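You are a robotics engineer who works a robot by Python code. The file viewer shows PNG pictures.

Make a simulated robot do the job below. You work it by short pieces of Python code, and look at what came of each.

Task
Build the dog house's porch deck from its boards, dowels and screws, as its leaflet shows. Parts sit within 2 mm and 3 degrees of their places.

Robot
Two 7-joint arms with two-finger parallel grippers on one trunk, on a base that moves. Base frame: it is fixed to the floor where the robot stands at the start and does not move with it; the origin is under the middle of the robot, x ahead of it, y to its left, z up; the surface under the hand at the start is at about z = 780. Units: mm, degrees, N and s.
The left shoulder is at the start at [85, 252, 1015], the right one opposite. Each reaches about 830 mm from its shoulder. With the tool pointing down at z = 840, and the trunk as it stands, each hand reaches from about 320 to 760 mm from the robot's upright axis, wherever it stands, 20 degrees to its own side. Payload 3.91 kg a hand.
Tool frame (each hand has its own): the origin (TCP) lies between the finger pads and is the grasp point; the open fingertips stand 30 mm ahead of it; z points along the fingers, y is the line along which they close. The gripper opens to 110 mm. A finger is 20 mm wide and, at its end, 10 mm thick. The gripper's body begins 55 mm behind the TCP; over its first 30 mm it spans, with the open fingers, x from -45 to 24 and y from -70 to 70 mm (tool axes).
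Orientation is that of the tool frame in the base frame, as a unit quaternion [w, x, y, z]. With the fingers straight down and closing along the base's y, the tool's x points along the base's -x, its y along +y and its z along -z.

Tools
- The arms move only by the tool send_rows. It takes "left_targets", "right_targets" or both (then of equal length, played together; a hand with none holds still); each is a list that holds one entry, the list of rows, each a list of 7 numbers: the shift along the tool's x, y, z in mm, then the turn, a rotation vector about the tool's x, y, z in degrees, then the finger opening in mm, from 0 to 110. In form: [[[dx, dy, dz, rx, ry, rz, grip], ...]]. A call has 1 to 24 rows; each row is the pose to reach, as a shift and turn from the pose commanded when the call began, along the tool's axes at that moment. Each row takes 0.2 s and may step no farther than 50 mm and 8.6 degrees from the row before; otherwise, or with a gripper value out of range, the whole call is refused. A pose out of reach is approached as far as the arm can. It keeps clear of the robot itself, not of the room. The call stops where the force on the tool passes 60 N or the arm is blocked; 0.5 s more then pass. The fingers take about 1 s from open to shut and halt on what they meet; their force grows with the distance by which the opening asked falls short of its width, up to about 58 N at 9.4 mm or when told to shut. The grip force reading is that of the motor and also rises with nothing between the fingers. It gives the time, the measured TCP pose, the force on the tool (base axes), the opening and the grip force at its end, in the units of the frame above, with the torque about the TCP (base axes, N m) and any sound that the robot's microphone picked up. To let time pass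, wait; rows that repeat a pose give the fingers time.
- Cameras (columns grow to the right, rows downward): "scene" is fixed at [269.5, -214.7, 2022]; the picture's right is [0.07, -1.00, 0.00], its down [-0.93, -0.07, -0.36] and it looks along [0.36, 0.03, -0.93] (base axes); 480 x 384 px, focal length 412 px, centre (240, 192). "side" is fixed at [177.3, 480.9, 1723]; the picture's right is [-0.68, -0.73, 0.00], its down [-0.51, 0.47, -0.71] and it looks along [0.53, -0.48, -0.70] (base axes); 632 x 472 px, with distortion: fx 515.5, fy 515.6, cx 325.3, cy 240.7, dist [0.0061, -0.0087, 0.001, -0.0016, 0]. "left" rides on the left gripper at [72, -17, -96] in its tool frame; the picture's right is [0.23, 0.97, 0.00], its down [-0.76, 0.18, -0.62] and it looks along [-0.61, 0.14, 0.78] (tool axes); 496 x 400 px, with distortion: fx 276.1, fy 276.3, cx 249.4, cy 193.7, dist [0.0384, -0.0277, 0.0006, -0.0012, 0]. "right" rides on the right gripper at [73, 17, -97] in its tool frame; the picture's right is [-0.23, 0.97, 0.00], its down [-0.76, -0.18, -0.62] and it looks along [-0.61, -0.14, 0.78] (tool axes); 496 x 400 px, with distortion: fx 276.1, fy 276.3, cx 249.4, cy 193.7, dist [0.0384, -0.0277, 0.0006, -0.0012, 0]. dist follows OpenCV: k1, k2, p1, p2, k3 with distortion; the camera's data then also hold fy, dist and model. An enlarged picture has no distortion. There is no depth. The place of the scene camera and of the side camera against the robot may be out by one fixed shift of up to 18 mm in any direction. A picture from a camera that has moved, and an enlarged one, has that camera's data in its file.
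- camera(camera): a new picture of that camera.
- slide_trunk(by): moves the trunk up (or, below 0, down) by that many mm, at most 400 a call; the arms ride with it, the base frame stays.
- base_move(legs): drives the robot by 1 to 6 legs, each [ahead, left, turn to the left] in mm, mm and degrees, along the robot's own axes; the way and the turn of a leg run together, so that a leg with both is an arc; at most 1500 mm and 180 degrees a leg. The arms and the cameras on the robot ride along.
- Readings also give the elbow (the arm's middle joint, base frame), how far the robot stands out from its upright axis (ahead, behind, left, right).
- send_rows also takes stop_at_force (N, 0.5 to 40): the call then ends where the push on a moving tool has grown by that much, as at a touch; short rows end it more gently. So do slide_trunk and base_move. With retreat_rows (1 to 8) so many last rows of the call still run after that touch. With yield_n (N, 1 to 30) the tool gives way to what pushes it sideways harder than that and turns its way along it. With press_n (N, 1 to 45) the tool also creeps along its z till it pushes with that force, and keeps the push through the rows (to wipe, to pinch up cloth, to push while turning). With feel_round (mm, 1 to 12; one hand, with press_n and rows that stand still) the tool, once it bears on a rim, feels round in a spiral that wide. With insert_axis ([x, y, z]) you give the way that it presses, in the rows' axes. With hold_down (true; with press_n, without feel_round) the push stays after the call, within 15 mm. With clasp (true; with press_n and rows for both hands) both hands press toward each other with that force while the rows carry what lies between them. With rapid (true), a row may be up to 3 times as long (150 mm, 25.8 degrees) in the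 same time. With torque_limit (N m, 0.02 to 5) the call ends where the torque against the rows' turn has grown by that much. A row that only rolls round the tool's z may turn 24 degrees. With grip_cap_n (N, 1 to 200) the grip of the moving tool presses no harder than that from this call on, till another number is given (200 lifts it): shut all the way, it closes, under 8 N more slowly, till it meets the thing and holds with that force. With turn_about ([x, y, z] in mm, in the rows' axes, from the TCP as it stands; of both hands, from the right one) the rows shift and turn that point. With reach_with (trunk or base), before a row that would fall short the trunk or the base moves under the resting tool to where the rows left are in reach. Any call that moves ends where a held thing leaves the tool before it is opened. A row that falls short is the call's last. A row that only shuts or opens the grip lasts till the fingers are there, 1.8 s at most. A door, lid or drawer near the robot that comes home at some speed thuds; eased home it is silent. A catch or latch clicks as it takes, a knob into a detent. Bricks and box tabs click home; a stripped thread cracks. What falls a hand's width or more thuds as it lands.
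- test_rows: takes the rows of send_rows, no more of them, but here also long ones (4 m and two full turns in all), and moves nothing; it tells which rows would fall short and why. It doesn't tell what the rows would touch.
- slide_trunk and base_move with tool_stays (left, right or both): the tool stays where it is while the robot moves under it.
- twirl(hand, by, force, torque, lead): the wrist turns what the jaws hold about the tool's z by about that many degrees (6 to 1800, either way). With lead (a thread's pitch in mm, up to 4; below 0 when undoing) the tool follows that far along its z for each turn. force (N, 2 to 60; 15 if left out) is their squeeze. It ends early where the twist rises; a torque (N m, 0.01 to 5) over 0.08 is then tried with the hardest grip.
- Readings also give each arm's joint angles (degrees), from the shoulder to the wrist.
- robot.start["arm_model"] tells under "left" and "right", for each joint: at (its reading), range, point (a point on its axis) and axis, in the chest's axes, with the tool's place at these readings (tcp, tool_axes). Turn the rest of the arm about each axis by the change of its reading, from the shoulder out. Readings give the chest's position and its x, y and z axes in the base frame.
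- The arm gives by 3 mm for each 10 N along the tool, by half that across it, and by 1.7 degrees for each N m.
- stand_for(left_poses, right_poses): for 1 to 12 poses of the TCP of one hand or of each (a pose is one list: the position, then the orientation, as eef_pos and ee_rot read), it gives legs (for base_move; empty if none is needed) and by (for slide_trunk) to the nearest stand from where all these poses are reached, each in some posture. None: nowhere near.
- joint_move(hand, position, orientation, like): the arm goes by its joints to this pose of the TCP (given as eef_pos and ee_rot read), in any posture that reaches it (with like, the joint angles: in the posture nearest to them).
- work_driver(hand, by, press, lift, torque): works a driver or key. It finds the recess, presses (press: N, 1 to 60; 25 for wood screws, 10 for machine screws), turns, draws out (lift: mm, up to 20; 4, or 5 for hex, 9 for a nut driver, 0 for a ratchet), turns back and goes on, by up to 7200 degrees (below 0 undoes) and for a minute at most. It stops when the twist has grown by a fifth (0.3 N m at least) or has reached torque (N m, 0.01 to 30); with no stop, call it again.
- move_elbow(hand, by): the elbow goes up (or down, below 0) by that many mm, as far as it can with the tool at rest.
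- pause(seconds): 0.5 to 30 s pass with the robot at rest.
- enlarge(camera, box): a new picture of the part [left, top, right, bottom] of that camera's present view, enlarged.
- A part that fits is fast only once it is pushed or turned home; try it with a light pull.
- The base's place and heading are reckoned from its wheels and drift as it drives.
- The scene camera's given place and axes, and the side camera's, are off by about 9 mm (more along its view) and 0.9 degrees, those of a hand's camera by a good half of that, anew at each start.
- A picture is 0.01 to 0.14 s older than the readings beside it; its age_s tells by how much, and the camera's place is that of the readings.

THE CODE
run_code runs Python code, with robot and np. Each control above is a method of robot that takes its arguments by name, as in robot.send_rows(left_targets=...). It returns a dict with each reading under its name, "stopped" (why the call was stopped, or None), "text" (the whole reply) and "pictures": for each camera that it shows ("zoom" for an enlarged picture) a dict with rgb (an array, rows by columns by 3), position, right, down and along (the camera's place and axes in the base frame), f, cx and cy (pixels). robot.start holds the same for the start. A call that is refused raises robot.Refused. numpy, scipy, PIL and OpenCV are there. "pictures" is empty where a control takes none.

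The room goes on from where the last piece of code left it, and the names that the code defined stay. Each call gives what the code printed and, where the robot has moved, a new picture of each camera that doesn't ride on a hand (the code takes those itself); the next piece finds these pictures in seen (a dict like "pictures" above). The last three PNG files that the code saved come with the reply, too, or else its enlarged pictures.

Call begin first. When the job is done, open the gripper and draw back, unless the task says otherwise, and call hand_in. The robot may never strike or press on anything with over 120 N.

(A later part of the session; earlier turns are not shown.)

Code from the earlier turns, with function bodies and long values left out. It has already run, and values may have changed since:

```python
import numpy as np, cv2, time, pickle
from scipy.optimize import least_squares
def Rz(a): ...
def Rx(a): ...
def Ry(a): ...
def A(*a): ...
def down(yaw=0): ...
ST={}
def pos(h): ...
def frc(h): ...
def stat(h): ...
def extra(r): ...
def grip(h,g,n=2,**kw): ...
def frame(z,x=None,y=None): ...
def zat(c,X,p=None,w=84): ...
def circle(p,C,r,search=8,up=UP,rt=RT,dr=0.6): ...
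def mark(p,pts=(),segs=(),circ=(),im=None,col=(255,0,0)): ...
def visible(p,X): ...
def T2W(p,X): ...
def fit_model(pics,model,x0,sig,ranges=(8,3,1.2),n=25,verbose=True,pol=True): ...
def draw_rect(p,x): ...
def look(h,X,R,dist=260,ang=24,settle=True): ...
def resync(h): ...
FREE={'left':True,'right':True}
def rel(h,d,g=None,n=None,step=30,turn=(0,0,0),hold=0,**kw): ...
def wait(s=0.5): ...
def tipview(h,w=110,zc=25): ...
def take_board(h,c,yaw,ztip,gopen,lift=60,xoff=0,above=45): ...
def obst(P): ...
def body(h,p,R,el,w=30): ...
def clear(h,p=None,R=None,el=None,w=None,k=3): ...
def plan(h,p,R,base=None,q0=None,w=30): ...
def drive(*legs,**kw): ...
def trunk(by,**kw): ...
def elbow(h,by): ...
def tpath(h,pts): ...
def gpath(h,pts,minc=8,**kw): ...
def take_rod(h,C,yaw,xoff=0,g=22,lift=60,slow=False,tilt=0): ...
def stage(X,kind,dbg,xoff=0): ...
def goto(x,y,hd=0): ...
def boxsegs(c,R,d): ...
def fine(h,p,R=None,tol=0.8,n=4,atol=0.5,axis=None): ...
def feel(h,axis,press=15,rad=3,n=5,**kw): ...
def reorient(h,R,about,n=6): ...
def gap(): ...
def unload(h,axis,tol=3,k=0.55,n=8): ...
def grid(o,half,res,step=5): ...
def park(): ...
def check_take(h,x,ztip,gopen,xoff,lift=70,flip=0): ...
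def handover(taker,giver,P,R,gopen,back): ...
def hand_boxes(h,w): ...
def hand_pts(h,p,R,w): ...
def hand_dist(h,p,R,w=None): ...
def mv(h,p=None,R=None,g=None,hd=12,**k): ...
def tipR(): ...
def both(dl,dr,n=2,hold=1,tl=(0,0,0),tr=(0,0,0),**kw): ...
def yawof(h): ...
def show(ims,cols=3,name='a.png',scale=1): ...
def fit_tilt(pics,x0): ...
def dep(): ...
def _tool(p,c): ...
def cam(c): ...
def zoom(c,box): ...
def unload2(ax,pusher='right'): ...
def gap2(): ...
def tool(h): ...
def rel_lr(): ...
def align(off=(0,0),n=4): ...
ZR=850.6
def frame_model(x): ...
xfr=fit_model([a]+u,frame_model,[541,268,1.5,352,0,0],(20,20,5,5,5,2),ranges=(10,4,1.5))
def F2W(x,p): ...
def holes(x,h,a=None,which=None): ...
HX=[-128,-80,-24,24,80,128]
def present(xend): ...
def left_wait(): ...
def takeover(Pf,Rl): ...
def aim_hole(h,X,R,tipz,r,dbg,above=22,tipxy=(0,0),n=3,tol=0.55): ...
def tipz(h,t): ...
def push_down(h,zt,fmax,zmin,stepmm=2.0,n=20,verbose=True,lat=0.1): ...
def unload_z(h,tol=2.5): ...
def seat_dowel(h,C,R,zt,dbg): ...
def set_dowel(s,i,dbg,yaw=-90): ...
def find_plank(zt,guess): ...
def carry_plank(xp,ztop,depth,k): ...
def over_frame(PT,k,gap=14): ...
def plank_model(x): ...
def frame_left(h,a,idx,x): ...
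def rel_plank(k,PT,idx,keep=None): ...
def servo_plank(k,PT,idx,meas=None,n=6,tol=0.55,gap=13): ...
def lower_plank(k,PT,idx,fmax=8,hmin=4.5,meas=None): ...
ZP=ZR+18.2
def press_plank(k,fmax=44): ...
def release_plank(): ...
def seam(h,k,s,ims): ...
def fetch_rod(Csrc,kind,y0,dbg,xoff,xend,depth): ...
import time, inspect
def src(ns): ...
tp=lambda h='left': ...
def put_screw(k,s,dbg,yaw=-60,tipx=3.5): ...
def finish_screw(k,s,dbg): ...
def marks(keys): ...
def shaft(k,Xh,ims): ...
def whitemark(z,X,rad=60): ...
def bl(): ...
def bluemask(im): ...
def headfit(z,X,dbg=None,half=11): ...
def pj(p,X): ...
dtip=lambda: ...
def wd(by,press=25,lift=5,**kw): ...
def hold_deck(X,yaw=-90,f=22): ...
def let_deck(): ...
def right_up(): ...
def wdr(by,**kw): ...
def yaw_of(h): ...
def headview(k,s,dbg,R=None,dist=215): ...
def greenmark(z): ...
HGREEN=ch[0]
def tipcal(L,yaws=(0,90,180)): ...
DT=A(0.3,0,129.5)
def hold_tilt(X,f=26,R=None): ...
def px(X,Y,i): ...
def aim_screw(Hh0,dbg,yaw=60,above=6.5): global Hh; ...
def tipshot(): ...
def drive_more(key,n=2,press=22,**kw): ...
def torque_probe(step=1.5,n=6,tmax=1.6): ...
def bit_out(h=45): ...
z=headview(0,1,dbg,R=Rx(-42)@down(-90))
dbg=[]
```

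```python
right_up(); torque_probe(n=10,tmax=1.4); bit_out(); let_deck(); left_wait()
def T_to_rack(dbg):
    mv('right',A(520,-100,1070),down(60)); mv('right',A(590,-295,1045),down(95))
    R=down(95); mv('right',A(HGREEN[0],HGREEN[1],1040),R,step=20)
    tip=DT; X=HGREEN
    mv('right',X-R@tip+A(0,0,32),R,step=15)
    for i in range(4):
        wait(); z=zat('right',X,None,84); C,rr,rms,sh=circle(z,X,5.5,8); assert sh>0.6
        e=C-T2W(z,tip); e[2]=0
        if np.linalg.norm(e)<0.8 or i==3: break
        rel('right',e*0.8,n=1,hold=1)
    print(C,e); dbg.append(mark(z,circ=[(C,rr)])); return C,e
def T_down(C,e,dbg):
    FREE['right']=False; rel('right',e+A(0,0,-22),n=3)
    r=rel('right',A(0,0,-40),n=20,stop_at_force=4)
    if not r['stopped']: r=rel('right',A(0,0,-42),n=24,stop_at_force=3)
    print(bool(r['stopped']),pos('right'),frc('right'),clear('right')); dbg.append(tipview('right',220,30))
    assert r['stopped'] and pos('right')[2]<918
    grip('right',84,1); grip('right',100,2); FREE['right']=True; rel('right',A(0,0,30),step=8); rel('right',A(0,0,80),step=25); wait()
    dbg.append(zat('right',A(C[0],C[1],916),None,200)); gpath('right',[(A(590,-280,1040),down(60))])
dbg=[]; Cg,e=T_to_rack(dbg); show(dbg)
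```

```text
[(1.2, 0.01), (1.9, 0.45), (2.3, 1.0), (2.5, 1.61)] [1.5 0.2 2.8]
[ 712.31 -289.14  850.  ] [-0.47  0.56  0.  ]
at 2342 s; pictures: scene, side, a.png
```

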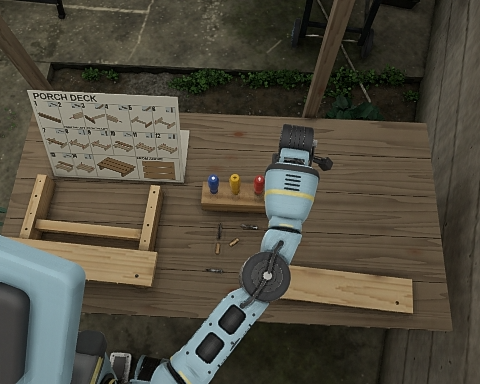

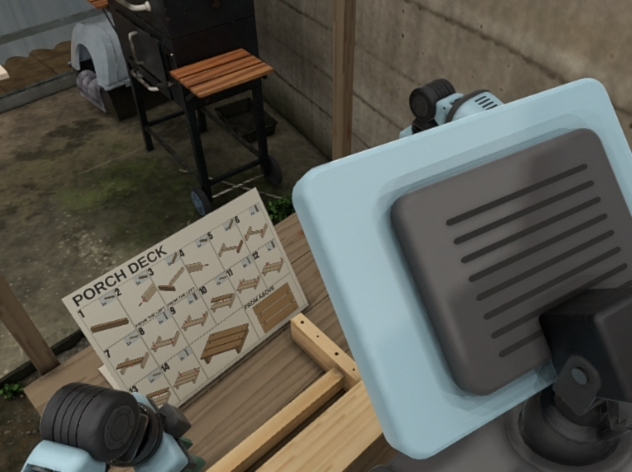

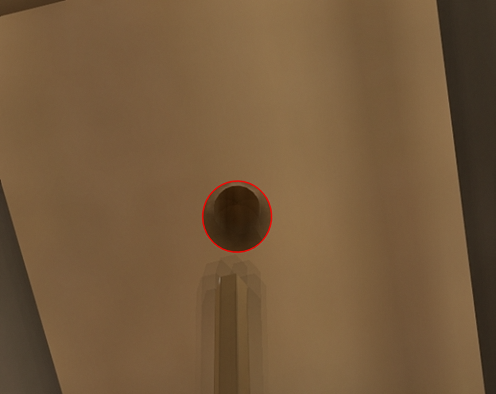

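```python
dbg=[]; T_down(Cg,e,dbg); HGREEN=Cg.copy(); show(dbg)
```

```text
True [ 713.3 -288.1  914.3] [-0.4 -0.3 -0.4] [(-1, 'T', 'hand'), (2, 'red', 'hand'), (52, 'rack', 'hand')]
at [ 589.8 -280.5 1039.7] elb [294.0, -357.3, 1174.5] [(98, 'red', 'hand'), (112, 'T', 'hand'), (148, 'yellow', 'hand')]
at 2358 s; pictures: scene, side, a.png
```

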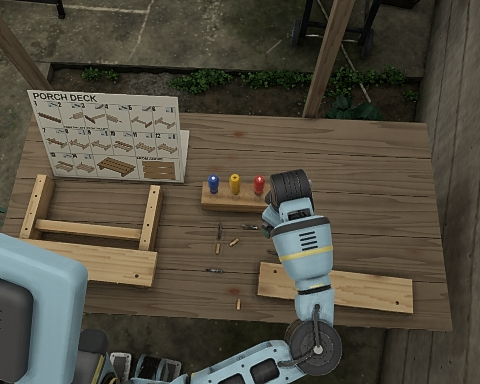

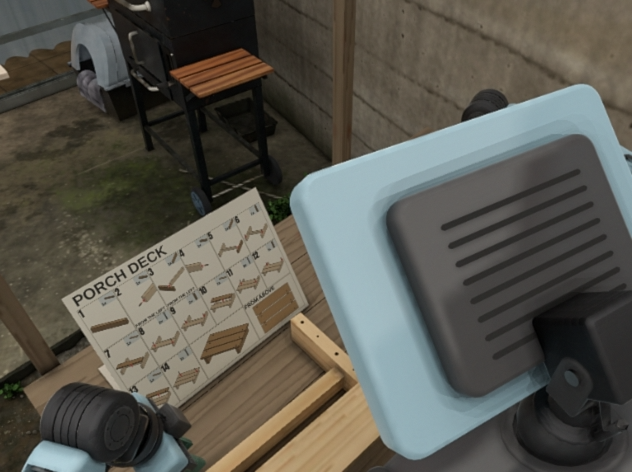

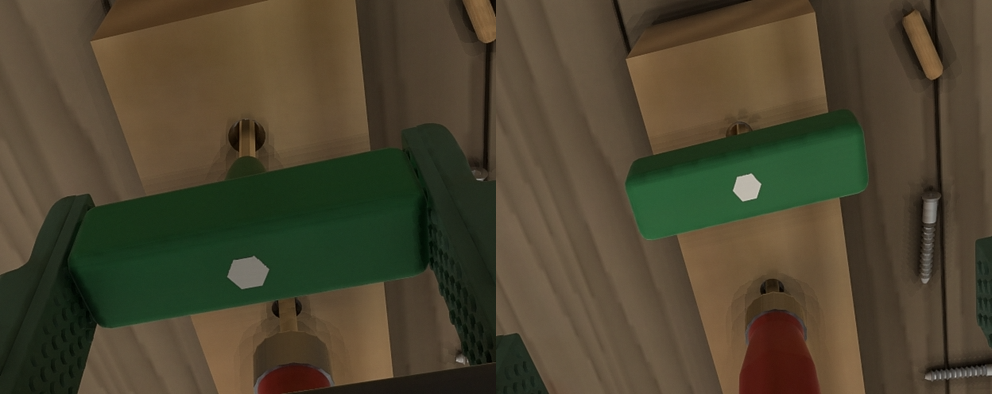

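```python
def refit(obs):
    rs=lambda x:np.concatenate([(F2W(x,m)-c)[:2] for m,c in obs]); s=least_squares(rs,list(xfr[:3])); print('frame',s.x,'rms',np.sqrt((s.fun**2).mean())); return s.x
def see_holes(h,s,idx,obs):
    wait(); a=cam(h)
    for i in idx:
        X=F2W(xfr,(HX[i],s*176,ZR))
        if visible(a,X):
            z=zat(h,X,a); c,rr,rms,sh=circle(z,X,4 if (i%2==0)==(s>0) else 2.5,9)
            if sh>0.8: obs.append(((HX[i],s*176,ZR),c)); print(h,s,i,(c-X)[:2])
obs=[]
mv('left',A(520,460,1040),down(-90),g=100); look('left',F2W(xfr,(50,176,ZR)),down(-90)@Ry(8),280); see_holes('left',1,(2,3,4,5),obs)
mv('right',A(540,-100,1040),down(60)); mv('right',A(560,60,1030),down(90),g=100); look('right',F2W(xfr,(50,-176,ZR)),down(90)@Ry(8),280); see_holes('right',-1,(2,3,4,5),obs)
xfr=refit(obs)
mv('right',A(540,-60,1000),down(30),g=26)
dbg=[]; Pf,Rl=fetch_rod(A(543,-117,784),'d',0,dbg,12,27.3,13.6); show(dbg)
```

```text
left 1 2 [-0.65  4.4 ]
left 1 3 [-0.56  4.51]
left 1 4 [-0.43  4.62]
left 1 5 [-0.26  4.73]
right -1 2 [-0.04  2.14]
right -1 3 [-0.06  2.12]
right -1 4 [-0.06  2.03]
right -1 5 [-0.13  1.99]
frame [542.   267.79   1.58] rms 0.8918285266017189
at [ 544.3 -116.3  985.4] elb [327.6, -332.1, 1160.7] [(114, 'blue', 'hand'), (118, 'yellow', 'hand'), (125, 'red', 'hand')]
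[ 542.85 -116.19  784.  ] [-1.   -0.03  0.  ] 1.7862924343823052 [(83, 'blue', 'hand'), (89, 'yellow', 'hand'), (101, 'red', 'hand')]
took right touch z 810.4 w 5.8 5.8 g 58.2 F [-0.6  1.  -0.1]
at 2393 s; pictures: scene, side, a.png
```

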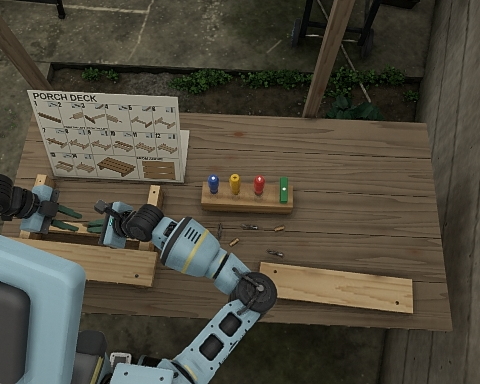

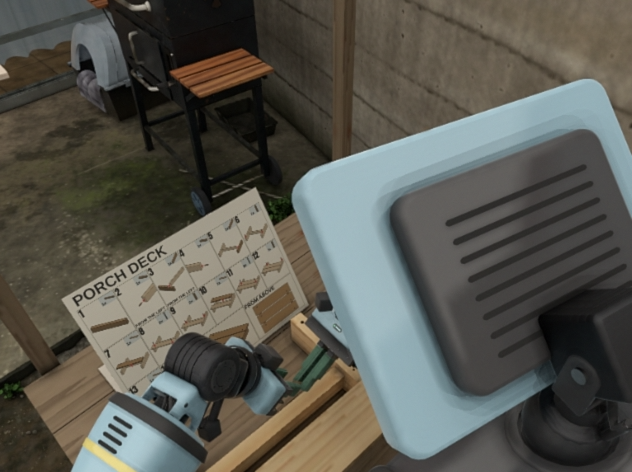

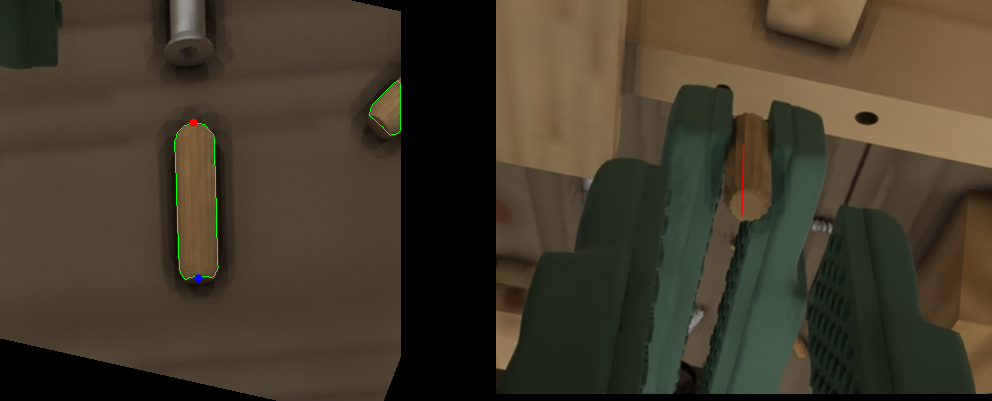

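```python
takeover(Pf,Rl); dbg=[]; z=set_dowel(1,2,dbg,yaw=0); show(dbg)
```

```text
left w 6.0 [ 1.  -1.1  0.9] [ 1.   0.2 -0.4]
hole [512.37 442.59 850.6 ] 3.96 1.0 left to go [0.35 0.44]
first touch [ 0.84 -0.1  -3.7 ] [-0.2  0.1  0.9]
[(-4.3, 4), (-6.7, 7), (-4.9, 9), (-6.8, 12), (-7.2, 13), (-8.6, 17), (-10.5, 20), (-11.0, 21)] [-1.2  3.  20.8]
top at 18.700299998199966
[(18.7, 3), (18.5, 10), (18.4, 13), (18.3, 19), (17.2, 23), (16.8, 24), (15.8, 26), (14.1, 29), (13.6, 31), (13.0, 32), (12.8, 35), (11.5, 38), (9.8, 39), (9.1, 42), (8.6, 45), (8.6, 47), (8.6, 52)] [-8.5  3.9 51.7]
home at 10.500119999760045
at 2446 s; pictures: scene, side, a.png
```

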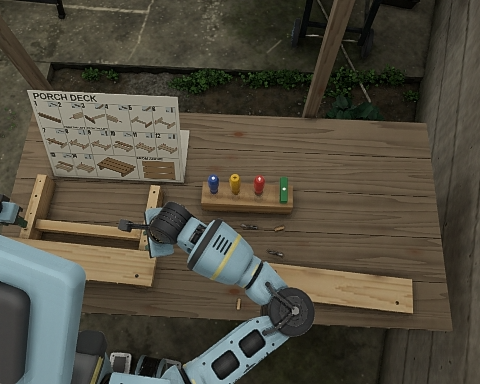

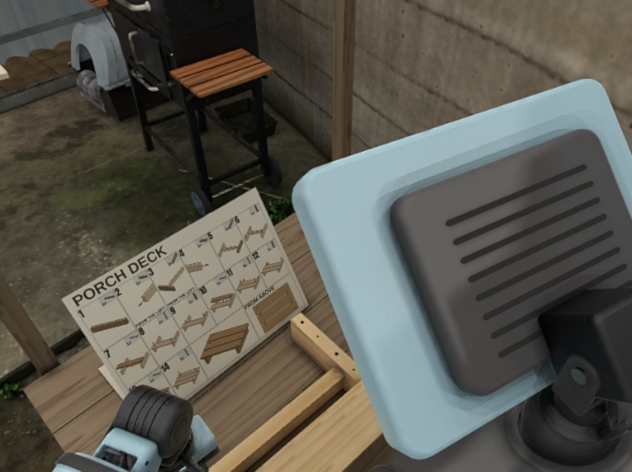

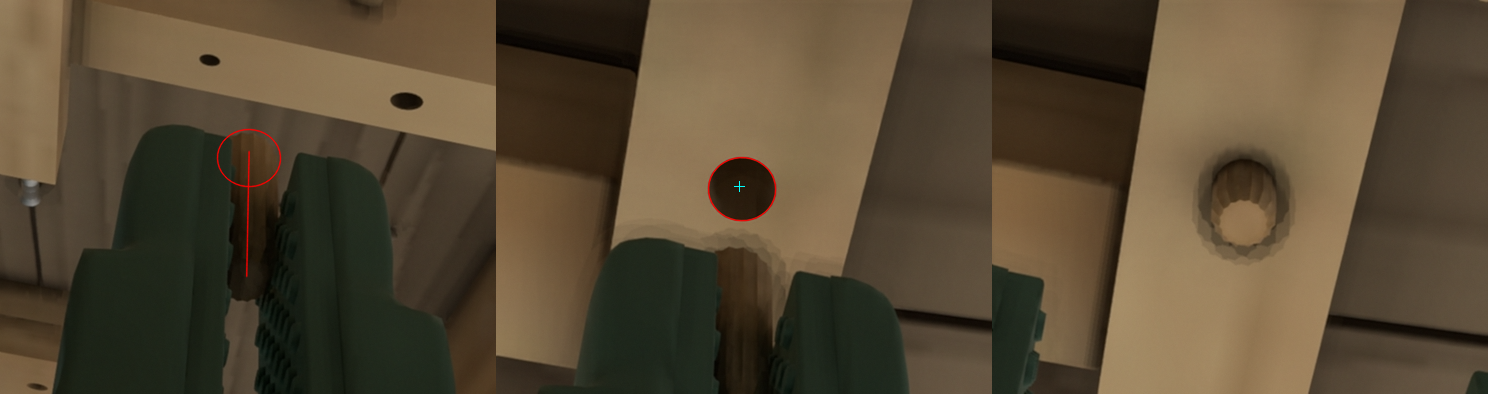

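```python
dbg=[]; Pf,Rl=fetch_rod(A(571,-165,784),'d',-47,dbg,12,27.3,13.6); show(dbg)
```

```text
at [ 571.6 -166.2  983. ] elb [314.5, -338.1, 1142.4] [(71, 'yellow', 'hand'), (87, 'blue', 'hand'), (98, 'red', 'hand')]
[ 568.88 -165.82  784.  ] [-0.7   0.71 -0.  ] -45.34167301604973 [(32, 'yellow', 'hand'), (57, 'rack', 'hand'), (58, 'blue', 'hand')]
touch? None [ 577.9 -174.3  809.8] [-1.6  0.3  2.6]
Traceback (most recent call last):
  File "code175", line 1, in <module>
    dbg=[]; Pf,Rl=fetch_rod(A(571,-165,784),'d',-47,dbg,12,27.3,13.6); show(dbg)
                  ~~~~~~~~~^^^^^^^^^^^^^^^^^^^^^^^^^^^^^^^^^^^^^^^^^^
  File "code112", line 12, in fetch_rod
    take_rod('right',C,yaw,xoff=xoff,lift=150)
    ~~~~~~~~^^^^^^^^^^^^^^^^^^^^^^^^^^^^^^^^^^
  File "code44", line 16, in take_rod
    if not r['stopped'] or zt>z0+4: print('touch?',r['stopped'],pos(h),frc(h)); raise RuntimeError('no proper touch')
                                                                                ^^^^^^^^^^^^^^^^^^^^^^^^^^^^^^^^^^^^^
RuntimeError: no proper touch
at 2458 s; pictures: scene, side, 2849_zoom.png
```

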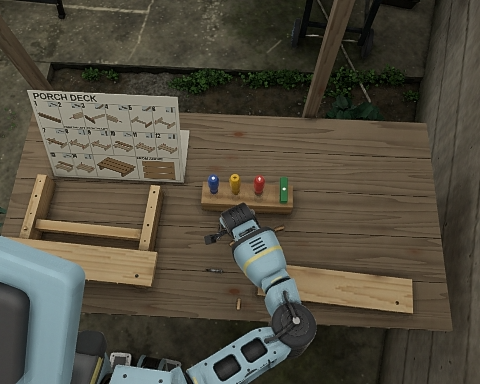

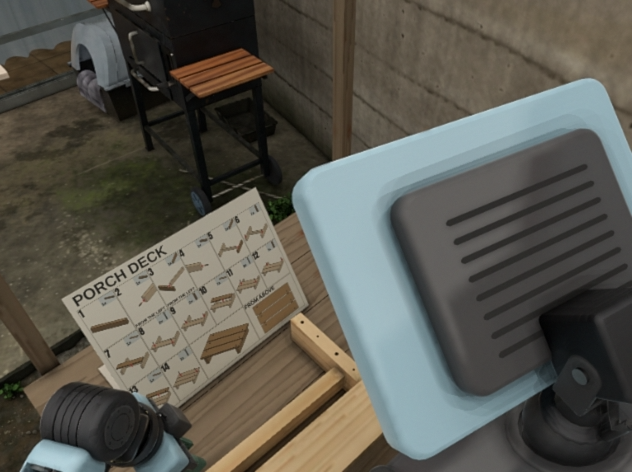

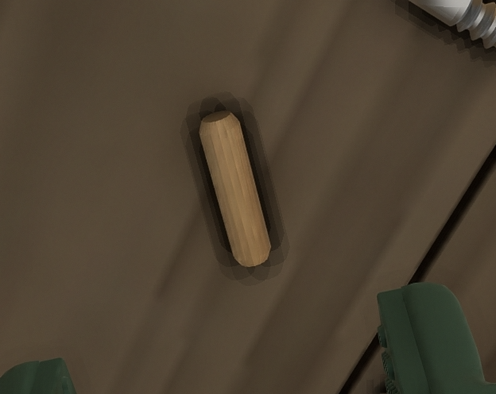

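```python
def offer(dbg,xend,depth):
    Rr=present(xend)
    pr_,Rr_=tool('right'); end=pr_+Rr_@A(xend,0,26.8); Rl=frame(-Rr_[:,0],x=Rr_[:,2])
    Pl=end-Rl[:,2]*(30+12); mv('left',Pl-Rl[:,2]*30,Rl); mv('left',Pl,Rl,step=10); fine('left',Pl,Rl)
    zl=tipview('left',130,45); dbg.append(mark(zl,segs=[(pr_+Rr_@A(0,0,26.8),end)]))
    return end-Rl[:,2]*(30-depth),Rl
s_=inspect.getsource(take_rod).replace("r=rel(h,A(0,0,-12),n=10,stop_at_force=2.5)","r=rel(h,A(0,0,-14),n=12,stop_at_force=2.5)").replace("if not r['stopped'] or zt>z0+4:","if (not r['stopped'] and frc(h)[2]<1.8) or zt>z0+4:")
exec(s_)
rel('right',A(0,0,1.9),n=1,hold=1); print(pos('right'),frc('right')); grip('right',0,3); print(ST['right_width'])
rel('right',A(0,0,15),n=3); rel('right',A(0,0,135),step=20); print(ST['right_width']); assert ST['right_width']>3
dbg=[]; Pf,Rl=offer(dbg,27.3,13.6); show(dbg)
```

```text
[ 576.5 -175.1  811.7] [ 0.  -0.6  0.1]
6.0
6.0
at 2471 s; pictures: scene, side, a.png
```

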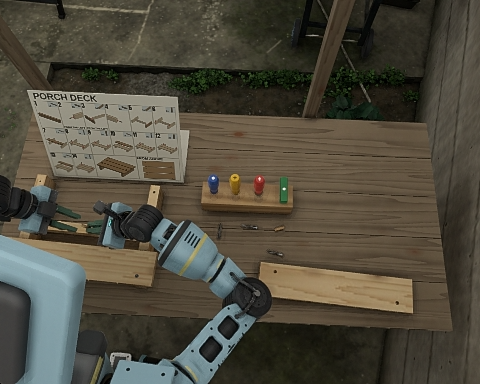

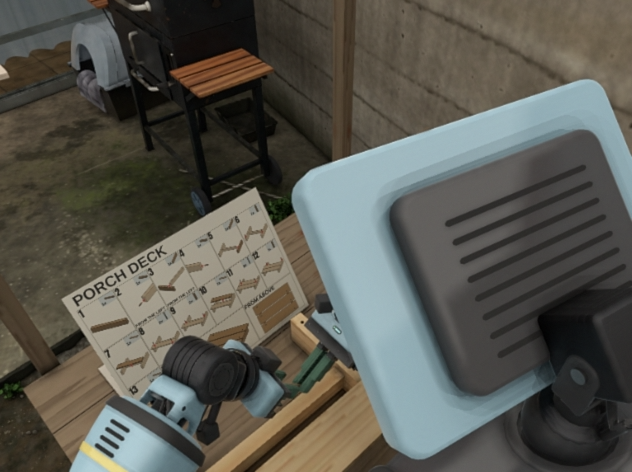

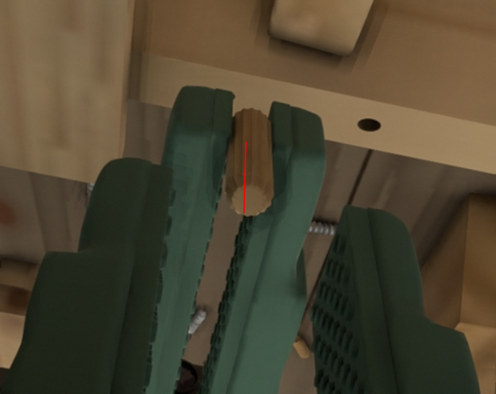

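```python
takeover(Pf,Rl); mv('right',A(470,-170,1020),down(-20)); mv('left',A(500,280,1010),down(-90))
X=F2W(xfr,(HX[3],-176,ZR)); t=tpath('left',[(X+A(0,0,120),down(-90)),(X+A(0,0,25),down(-90))]); print(X,t)
assert t=='ok'
dbg=[]; z=set_dowel(-1,3,dbg,yaw=-90); show(dbg)
```

```text
left w 5.8 [ 1.3  0.2 -0.3] [-0.3  0.3  0.3]
[570.84  92.52 850.6 ] ok
hole [569.68  92.07 850.6 ] 3.98 1.0 left to go [-0.13 -0.01]
first touch [ 1.18 -1.74 -5.1 ] [ 1.3 -2.8 -0.7]
[(-5.4, 3), (-7.0, 4), (-5.9, 7), (-8.0, 1), (-12.2, 8)] [-2.1  2.5  8.4]
top at 22.800119865869988
[(22.8, 4), (22.7, 9), (23.3, 13), (21.7, 14), (18.9, 15), (19.3, 21), (18.9, 22), (18.3, 24), (15.3, 26), (13.7, 29), (13.9, 30), (13.9, 31), (13.6, 33), (11.8, 36), (10.7, 38), (11.4, 40), (9.7, 42), (9.8, 45), (8.7, 49), (9.2, 53)] [-1.8  7.4 52.8]
home at 9.100060017945339
at 2526 s; pictures: scene, side, a.png
```

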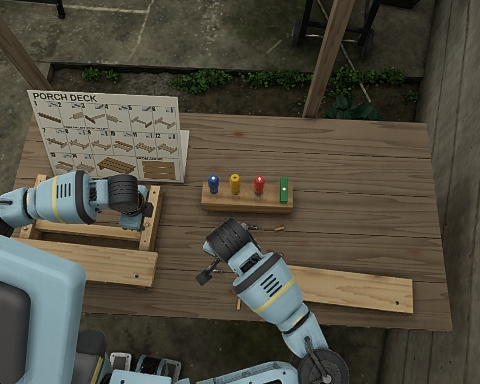

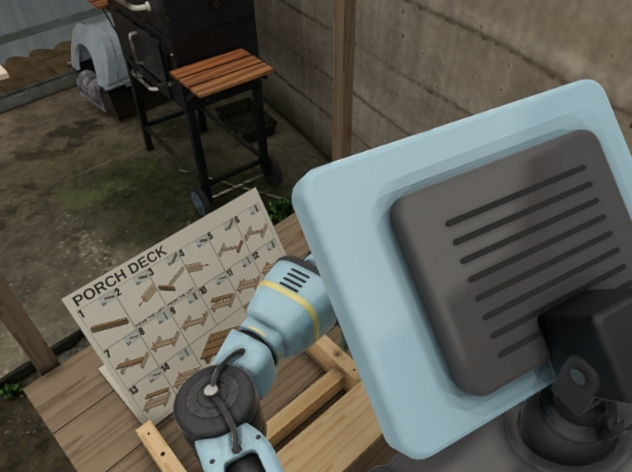

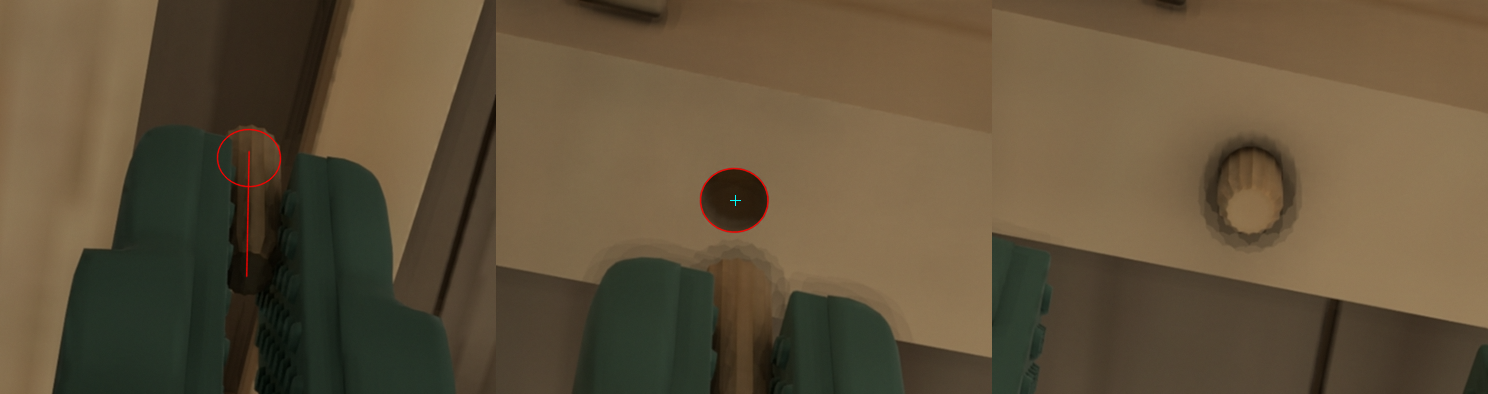

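```python
rel('left',A(0,0,50),step=25); mv('left',A(500,280,1020),down(-90)); left_wait()
gpath('right',[(A(450,-300,1030),down(0))],g=110)
xp,pr=find_plank(816.5,(468,-468,90.5)); print(xp)
show([draw_rect(p,A(xp[0],xp[1],816.5),xp[3],440,96) if False else mark(p,segs=[(A(xp[0],xp[1],816.5)+Rz(xp[3])@A(220*a,48*b,0),A(xp[0],xp[1],816.5)+Rz(xp[3])@A(220*c,48*d,0)) for a,b,c,d in((1,1,1,-1),(1,-1,-1,-1),(-1,-1,-1,1),(-1,1,1,1))]) for p in pr],2)
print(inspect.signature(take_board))
```

```text
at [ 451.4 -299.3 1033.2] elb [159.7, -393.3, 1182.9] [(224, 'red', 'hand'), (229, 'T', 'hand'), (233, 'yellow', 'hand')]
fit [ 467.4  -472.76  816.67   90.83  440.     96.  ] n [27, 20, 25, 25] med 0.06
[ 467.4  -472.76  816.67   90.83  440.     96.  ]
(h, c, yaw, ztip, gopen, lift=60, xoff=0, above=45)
at 2534 s; pictures: scene, side, a.png
```

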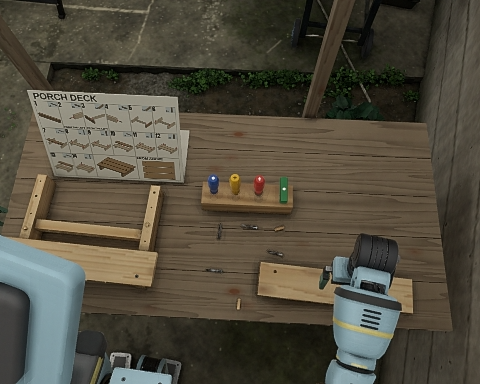

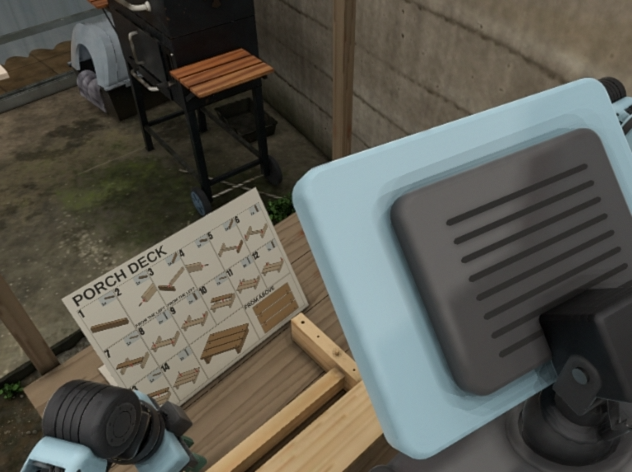

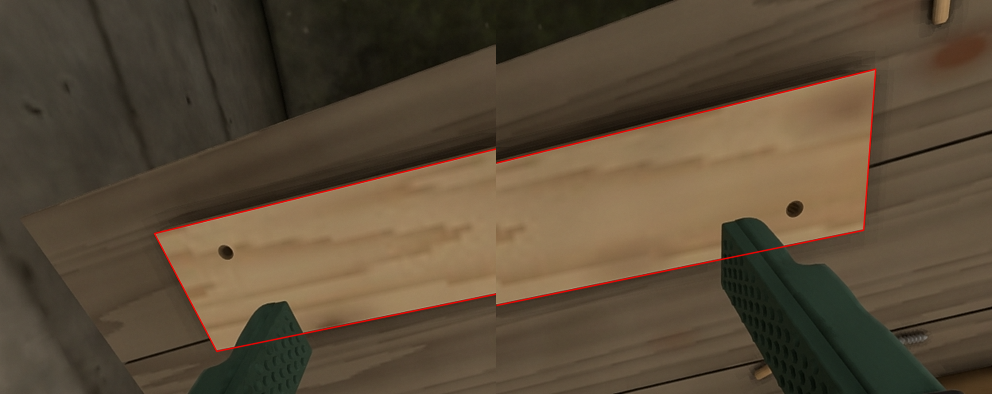

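```python
PT=carry_plank(xp,816.6,7.0,1); stat('right')
wait(2); stat('right')
a=cam('right'); pg,Rg=tool('right')
ims=[a['rgb']]+[zat('right',pg+Rg@A(0,s*48,27),a,100)['rgb']*1.3 for s in(1,-1)]
show(ims)
```

```text
gripped w 94.6 F [-0.8  0.4  0.8] [ 467.7 -473.1  838. ]
lifted [ 0.2 -0.5 -2.9] [0.0, -0.02, 0.01] 94.6 top in tool [-0.12  0.   21.42]
right p [ 468.1 -473.9  845.9] z [0.004, 0.001, -1.0] y [-1.0, -0.017, -0.004] F [ 0.2 -0.5 -2.9] T [0.0, -0.02, 0.01] w 94.6 g 58.5 q [67.2, 83.2, -63.6, 73.9, 90.5, -70.3, -101.8] elb [188.4, -391.0, 1136.9]
right p [ 468.1 -473.9  845.8] z [0.004, 0.001, -1.0] y [-1.0, -0.017, -0.004] F [-0.2  0.2 -4.5] T [0.03, 0.02, -0.01] w 94.6 g 58.0 q [67.2, 83.2, -63.6, 73.9, 90.5, -70.3, -101.8] elb [188.4, -391.0, 1136.9]
at 2545 s; pictures: scene, side, a.png
```

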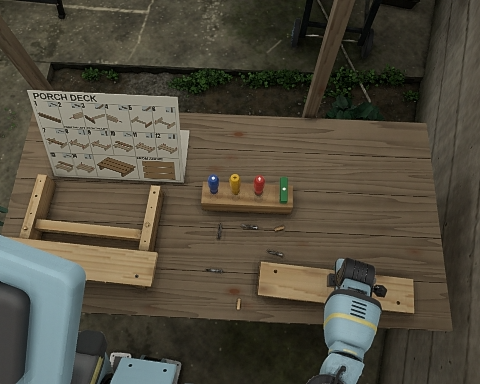

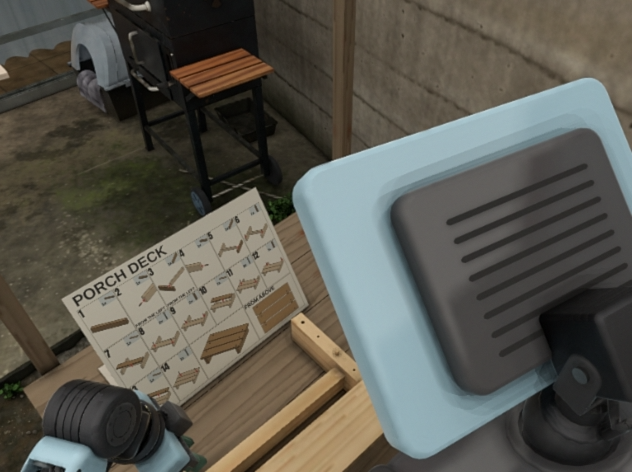

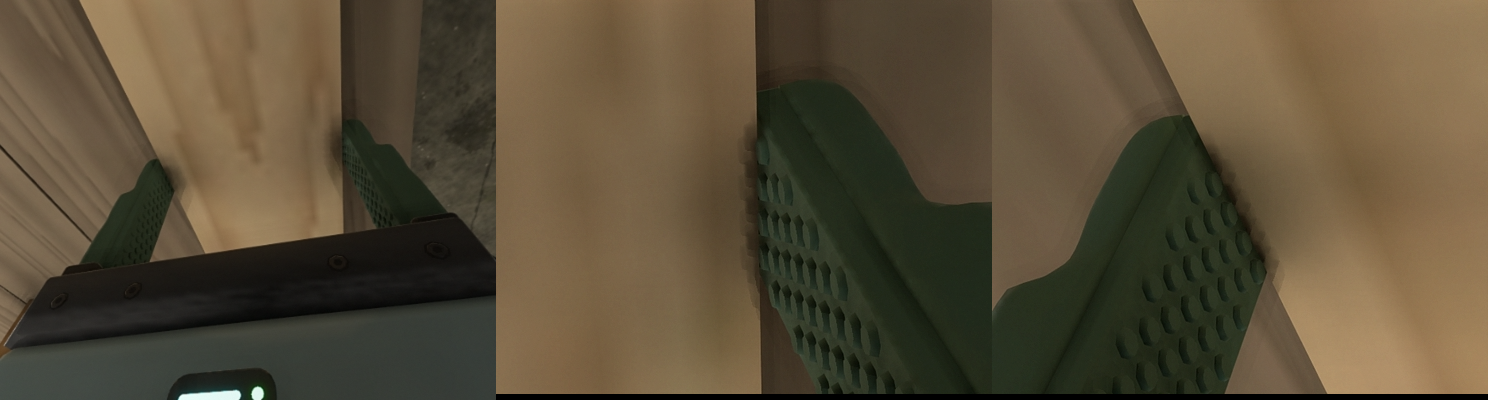

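```python
def plank_in_tool():
    a=cam('right'); pg,Rg=a['tp'],a['tR']; pics=[zat('right',pg+Rg@A(25,s*48,23),a,130) for s in(1,-1)]
    def model(x):
        R_=Rg@Rz(x[2])@Ry(x[3]); c=pg+Rg@A(0,x[0],x[1]); P=lambda i,j:c+R_@A(j,i*48,0)
        return [(P(1,16),P(1,60),-R_[:,1]),(P(-1,16),P(-1,60),R_[:,1])]
    return fit_model(pics,model,[0,23,0,0],(3,4,2,2),ranges=(3,1.2,.6),verbose=False)
print(plank_in_tool())
FREE['right']=False
r=rel('right',A(0,0,-12),n=10,stop_at_force=3); print(pos('right'),frc('right'))
grip('right',103,2); FREE['right']=True
for i in range(6):
    zt=tool('right')[0][2]; e=840.7-zt
    if abs(e)<0.5: break
    rel('right',A(0,0,e*0.7),n=1,hold=1); wait()
FREE['right']=False; grip('right',0,3); wait(); pg,Rg=tool('right'); print(pg,ST['right_width'],frc('right'))
PT=Rg.T@(A(xp[0],xp[1],816.5)-pg); PT[1]=0
rel('right',A(0,0,6),n=4); wait(2); print(PT,frc('right'),ST['right_width'],plank_in_tool())
```

```text
[ 0.08 23.19  0.17 -0.05]
[ 467.4 -474.5  839.3] [-1.4 -0.7 -1.6]
[ 467.94 -474.11  840.76] 94.4 [ 0.6  0.2 -0.2]
[-1.41  0.   24.26] [ 0.2  0.3 -3. ] 94.4 [-0.03 25.03  0.16 -0.12]
at 2554 s; pictures: scene, side, 2962_zoom.png, 2975_zoom.png, 2976_zoom.png
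```

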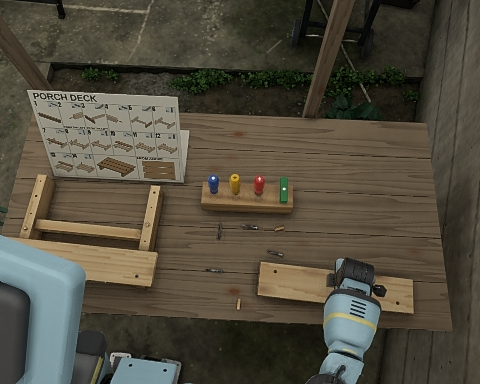

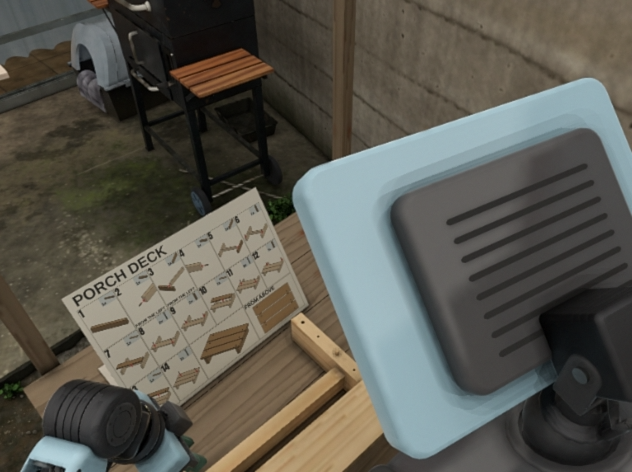

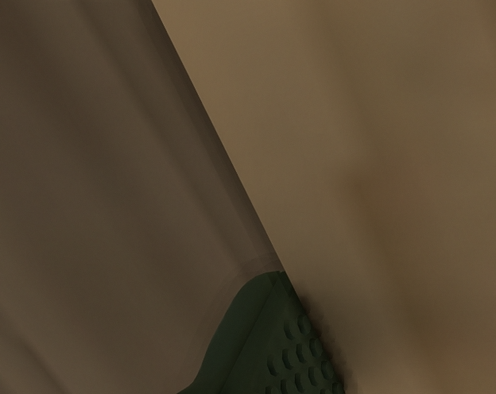

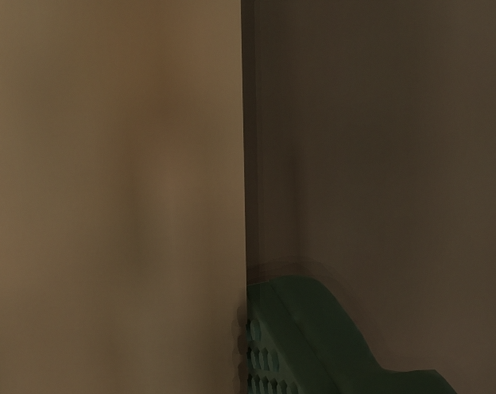

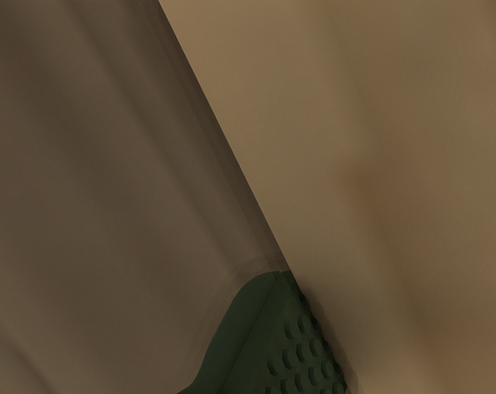

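```python
wait(8); print(plank_in_tool())
for d in(A(0,25,0),A(0,0,25),A(0,-25,0),A(0,0,-25)): rel('right',d,n=1)
wait(1); print(plank_in_tool(),frc('right'),ST['right_width'],ST['right_wrist_torque'])
```

```text
[-0.02 25.05  0.15 -0.12]
[-0.01 25.05  0.15 -0.14] [ 0.2  0.4 -3.2] 94.4 [0.0, -0.01, -0.03]
at 2565 s; pictures: scene, side, 2981_zoom.png, 2988_zoom.png, 2989_zoom.png
```

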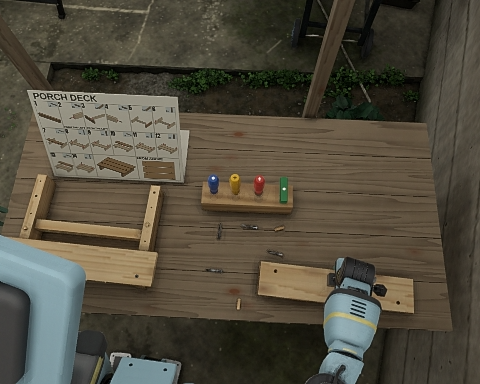

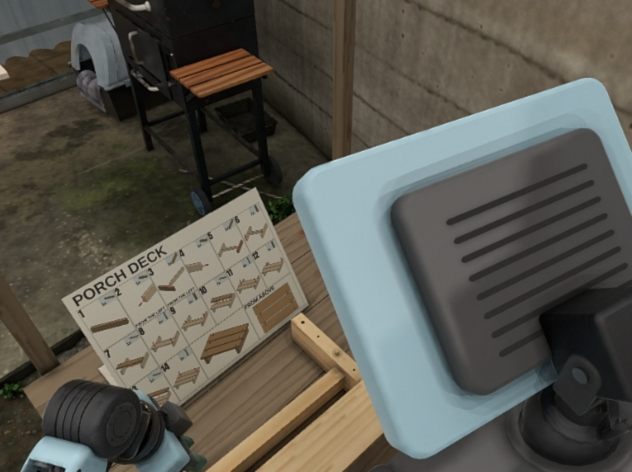

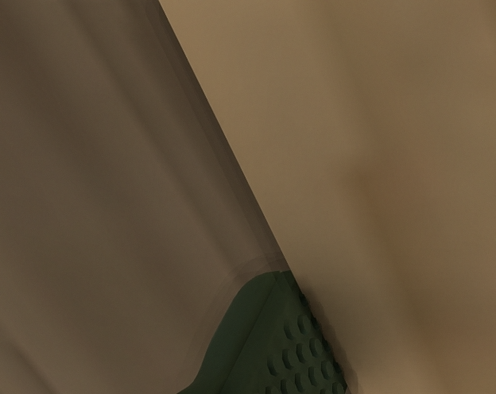

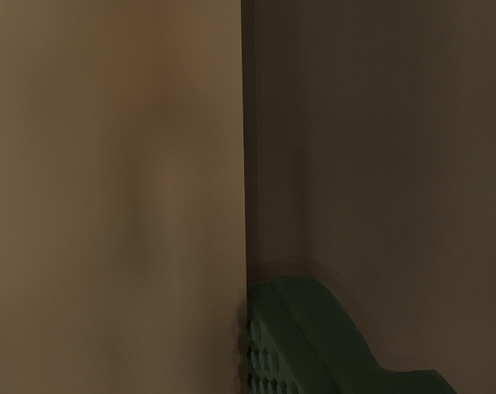

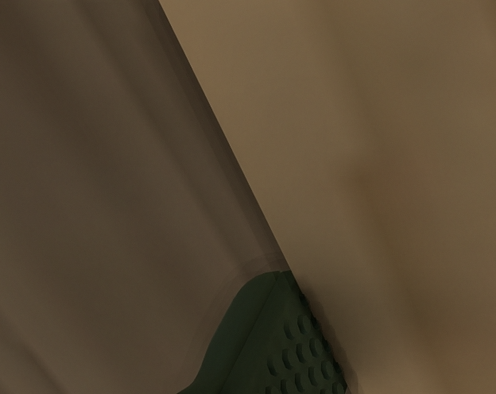

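```python
PT=A(-0.8,0,24.8)
mv('left',A(510,470,1030),down(-90+xfr[2])@Ry(8),g=110)
FREE['right']=True
over_frame(PT,1,gap=15); wait()
def rel_plank2(k,PT,idx=None,keep=None):
    a=cam('left'); R0=Rz(xfr[2]); pg,Rg=tool('right'); c0=pg+Rg@PT; c1=F2W(xfr,(-104+104*(k-1),0,ZP)); m=(c0+c1)/2
    pics=[zat('left',c0+R0@A(0,190,0),a,170),zat('left',c0+R0@A(0,90,0),a,150)]
    xq=fit_model(pics,plank_model,[*c0,np.degrees(np.arctan2(Rg[0,0],-Rg[1,0])),0,0],(5,5,5,2,1,.01),ranges=(3,1.5,.8),verbose=False)
    pic1=[zat('left',c1+R0@A(0,190,0),a,170),zat('left',c1+R0@A(0,90,0),a,150)]
    x1=fit_model(pic1,plank_model,[*c1,xfr[2],0,0],(5,5,5,2,1,.01),ranges=(3,1.5,.8),verbose=False)
    R_=Rz(xq[3])@Rx(xq[4]); R1=Rz(x1[3])@Rx(x1[4]); out=[]
    for s in(1,-1):
        Hw=xq[:3]+R_@A(-24*s,176*s,0); out.append(R1.T@(Hw-x1[:3])-A(104-24*s,176*s,0))
    if keep is not None: keep+=[mark(p,segs=[e[:2] for e in plank_model(xq)]) for p in pics]+[mark(p,segs=[e[:2] for e in plank_model(x1)]) for p in pic1]+[a]
    return np.array(out),x1
keep=[]; print(rel_plank2(1,PT,None,keep))
try: print(rel_plank(1,PT,(4,5)))
except Exception as e: print(e)
show(keep,3); stat('right')
```

```text
(array([[ 1.61,  1.53, 16.64],
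       [ 0.19,  1.34, 15.98]]), array([437.08, 265.08, 866.84,   1.57,  -0.13,  -0.  ]))
(array([[ 1.29,  1.29, 13.91],
       [-0.01,  1.11, 14.06]]), array([541.3 , 268.2 ,   1.56, 850.98]))
right p [541.7 267.  908.9] z [0.003, 0.0, -1.0] y [-1.0, -0.025, -0.003] F [ 0.6 -0.2 -4.3] T [-0.01, -0.04, 0.0] w 94.4 g 57.6 q [93.2, -1.4, -78.8, 79.3, 68.4, -97.2, -14.3] elb [444.6, -26.3, 1070.6]
at 2583 s; pictures: scene, side, a.png
```

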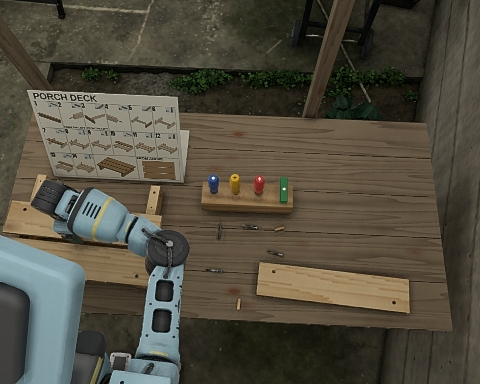

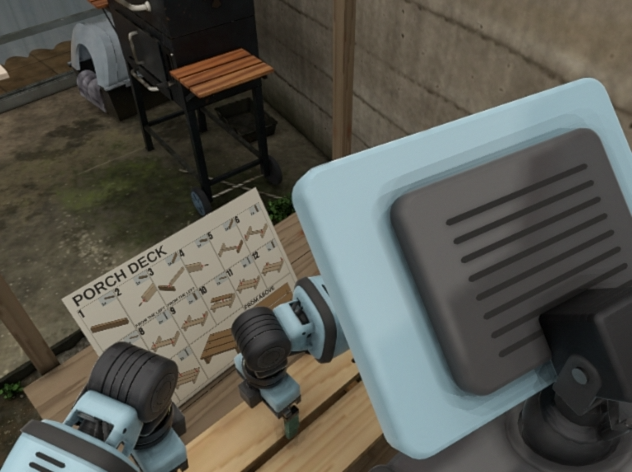

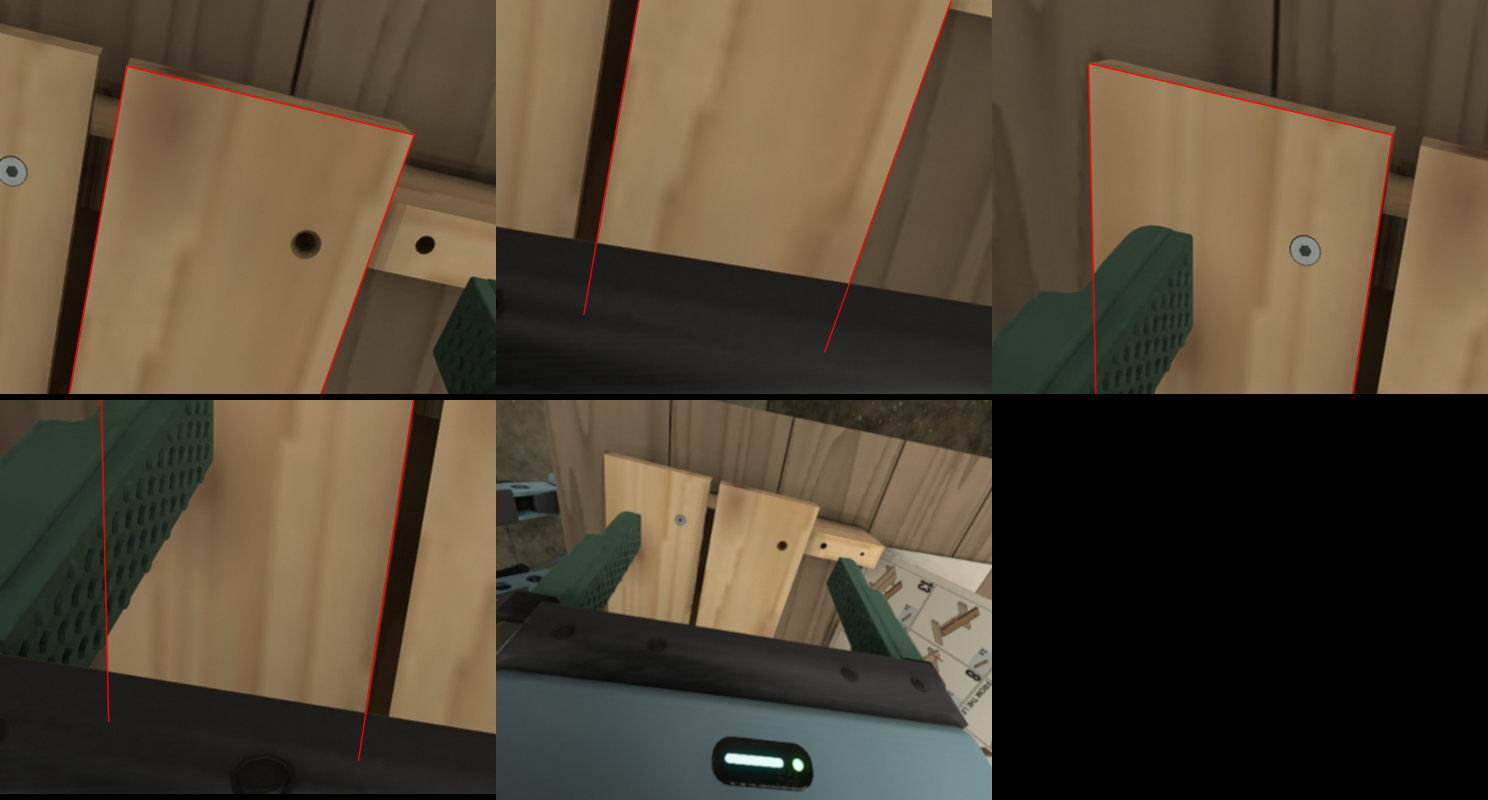

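```python
def meas_both(k,PT,idx):
    E1,x1=rel_plank2(k,PT); E2,xf_=rel_plank(k,PT,idx); return (E1+E2)/2,xf_
E=servo_plank(1,PT,(4,5),meas=meas_both,gap=13)
E=lower_plank(1,PT,(4,5),fmax=4,hmin=7.2,meas=meas_both); stat('right')
keep=[]; rel_plank2(1,PT,None,keep); show(keep[:3],3)
```

```text
L [ 1.44  1.41 15.28] R [ 0.1   1.23 15.05] frame [541.31 268.2    1.55 850.97] [ 0.6 -0.2 -4.3]
L [ 0.64  0.26 13.93] R [-0.64  0.09 13.64] frame [541.23 268.25   1.55 851.02] [-0.5 -0.1 -4. ]
L [-0.75  0.09 13.76] R [ 1.08  0.34 13.43] frame [541.3  268.21   1.56 850.99] [ 0.1  0.4 -4. ]
L [ 0.94  0.28 13.38] R [-0.41  0.1  13.29] frame [541.27 268.2    1.55 850.99] [ 0.2  0.8 -3.3]
L [ 0.13  0.23 12.9 ] R [-1.2   0.05 12.83] frame [541.29 268.2    1.56 850.97] [-0.6  1.1 -4.3]
L [-1.15 -0.02 12.49] R [ 0.75  0.25 12.29] frame [541.25 268.23   1.56 851.07] [ 0.3  0.3 -4.1]
L [-1.2   0.01 12.5 ] R [ 0.68  0.27 12.31] [-0.9  0.7 -3.7] [0.0, -0.01, 0.03]
L [-0.98 -1.08 11.16] R [ 0.98 -0.81 10.98] [-0.2  0.  -4.1] [0.02, -0.01, -0.01]
L [-0.71  0.43  9.49] R [1.2  0.7  9.43] [ 0.6 -0.2 -4.4] [0.01, -0.04, 0.0]
L [-0.64  0.49  8.24] R [1.3  0.76 8.1 ] [ 0.2 -0.6 -3.2] [0.03, -0.02, 0.01]
L [ 0.23 -0.16  6.63] R [ 1.1  -0.04  7.38] [-0.5 -1.3 -2.4] [-0.09, 0.0, -0.09]
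right p [542.2 266.5 899.5] z [0.001, -0.001, -1.0] y [-0.999, -0.034, -0.001] F [-0.5 -1.3 -2.4] T [-0.09, 0.0, -0.09] w 94.4 g 58.3 q [92.6, -1.3, -79.3, 79.0, 67.9, -96.6, -14.9] elb [442.9, -24.3, 1068.2]
at 2594 s; pictures: scene, side, a.png
```

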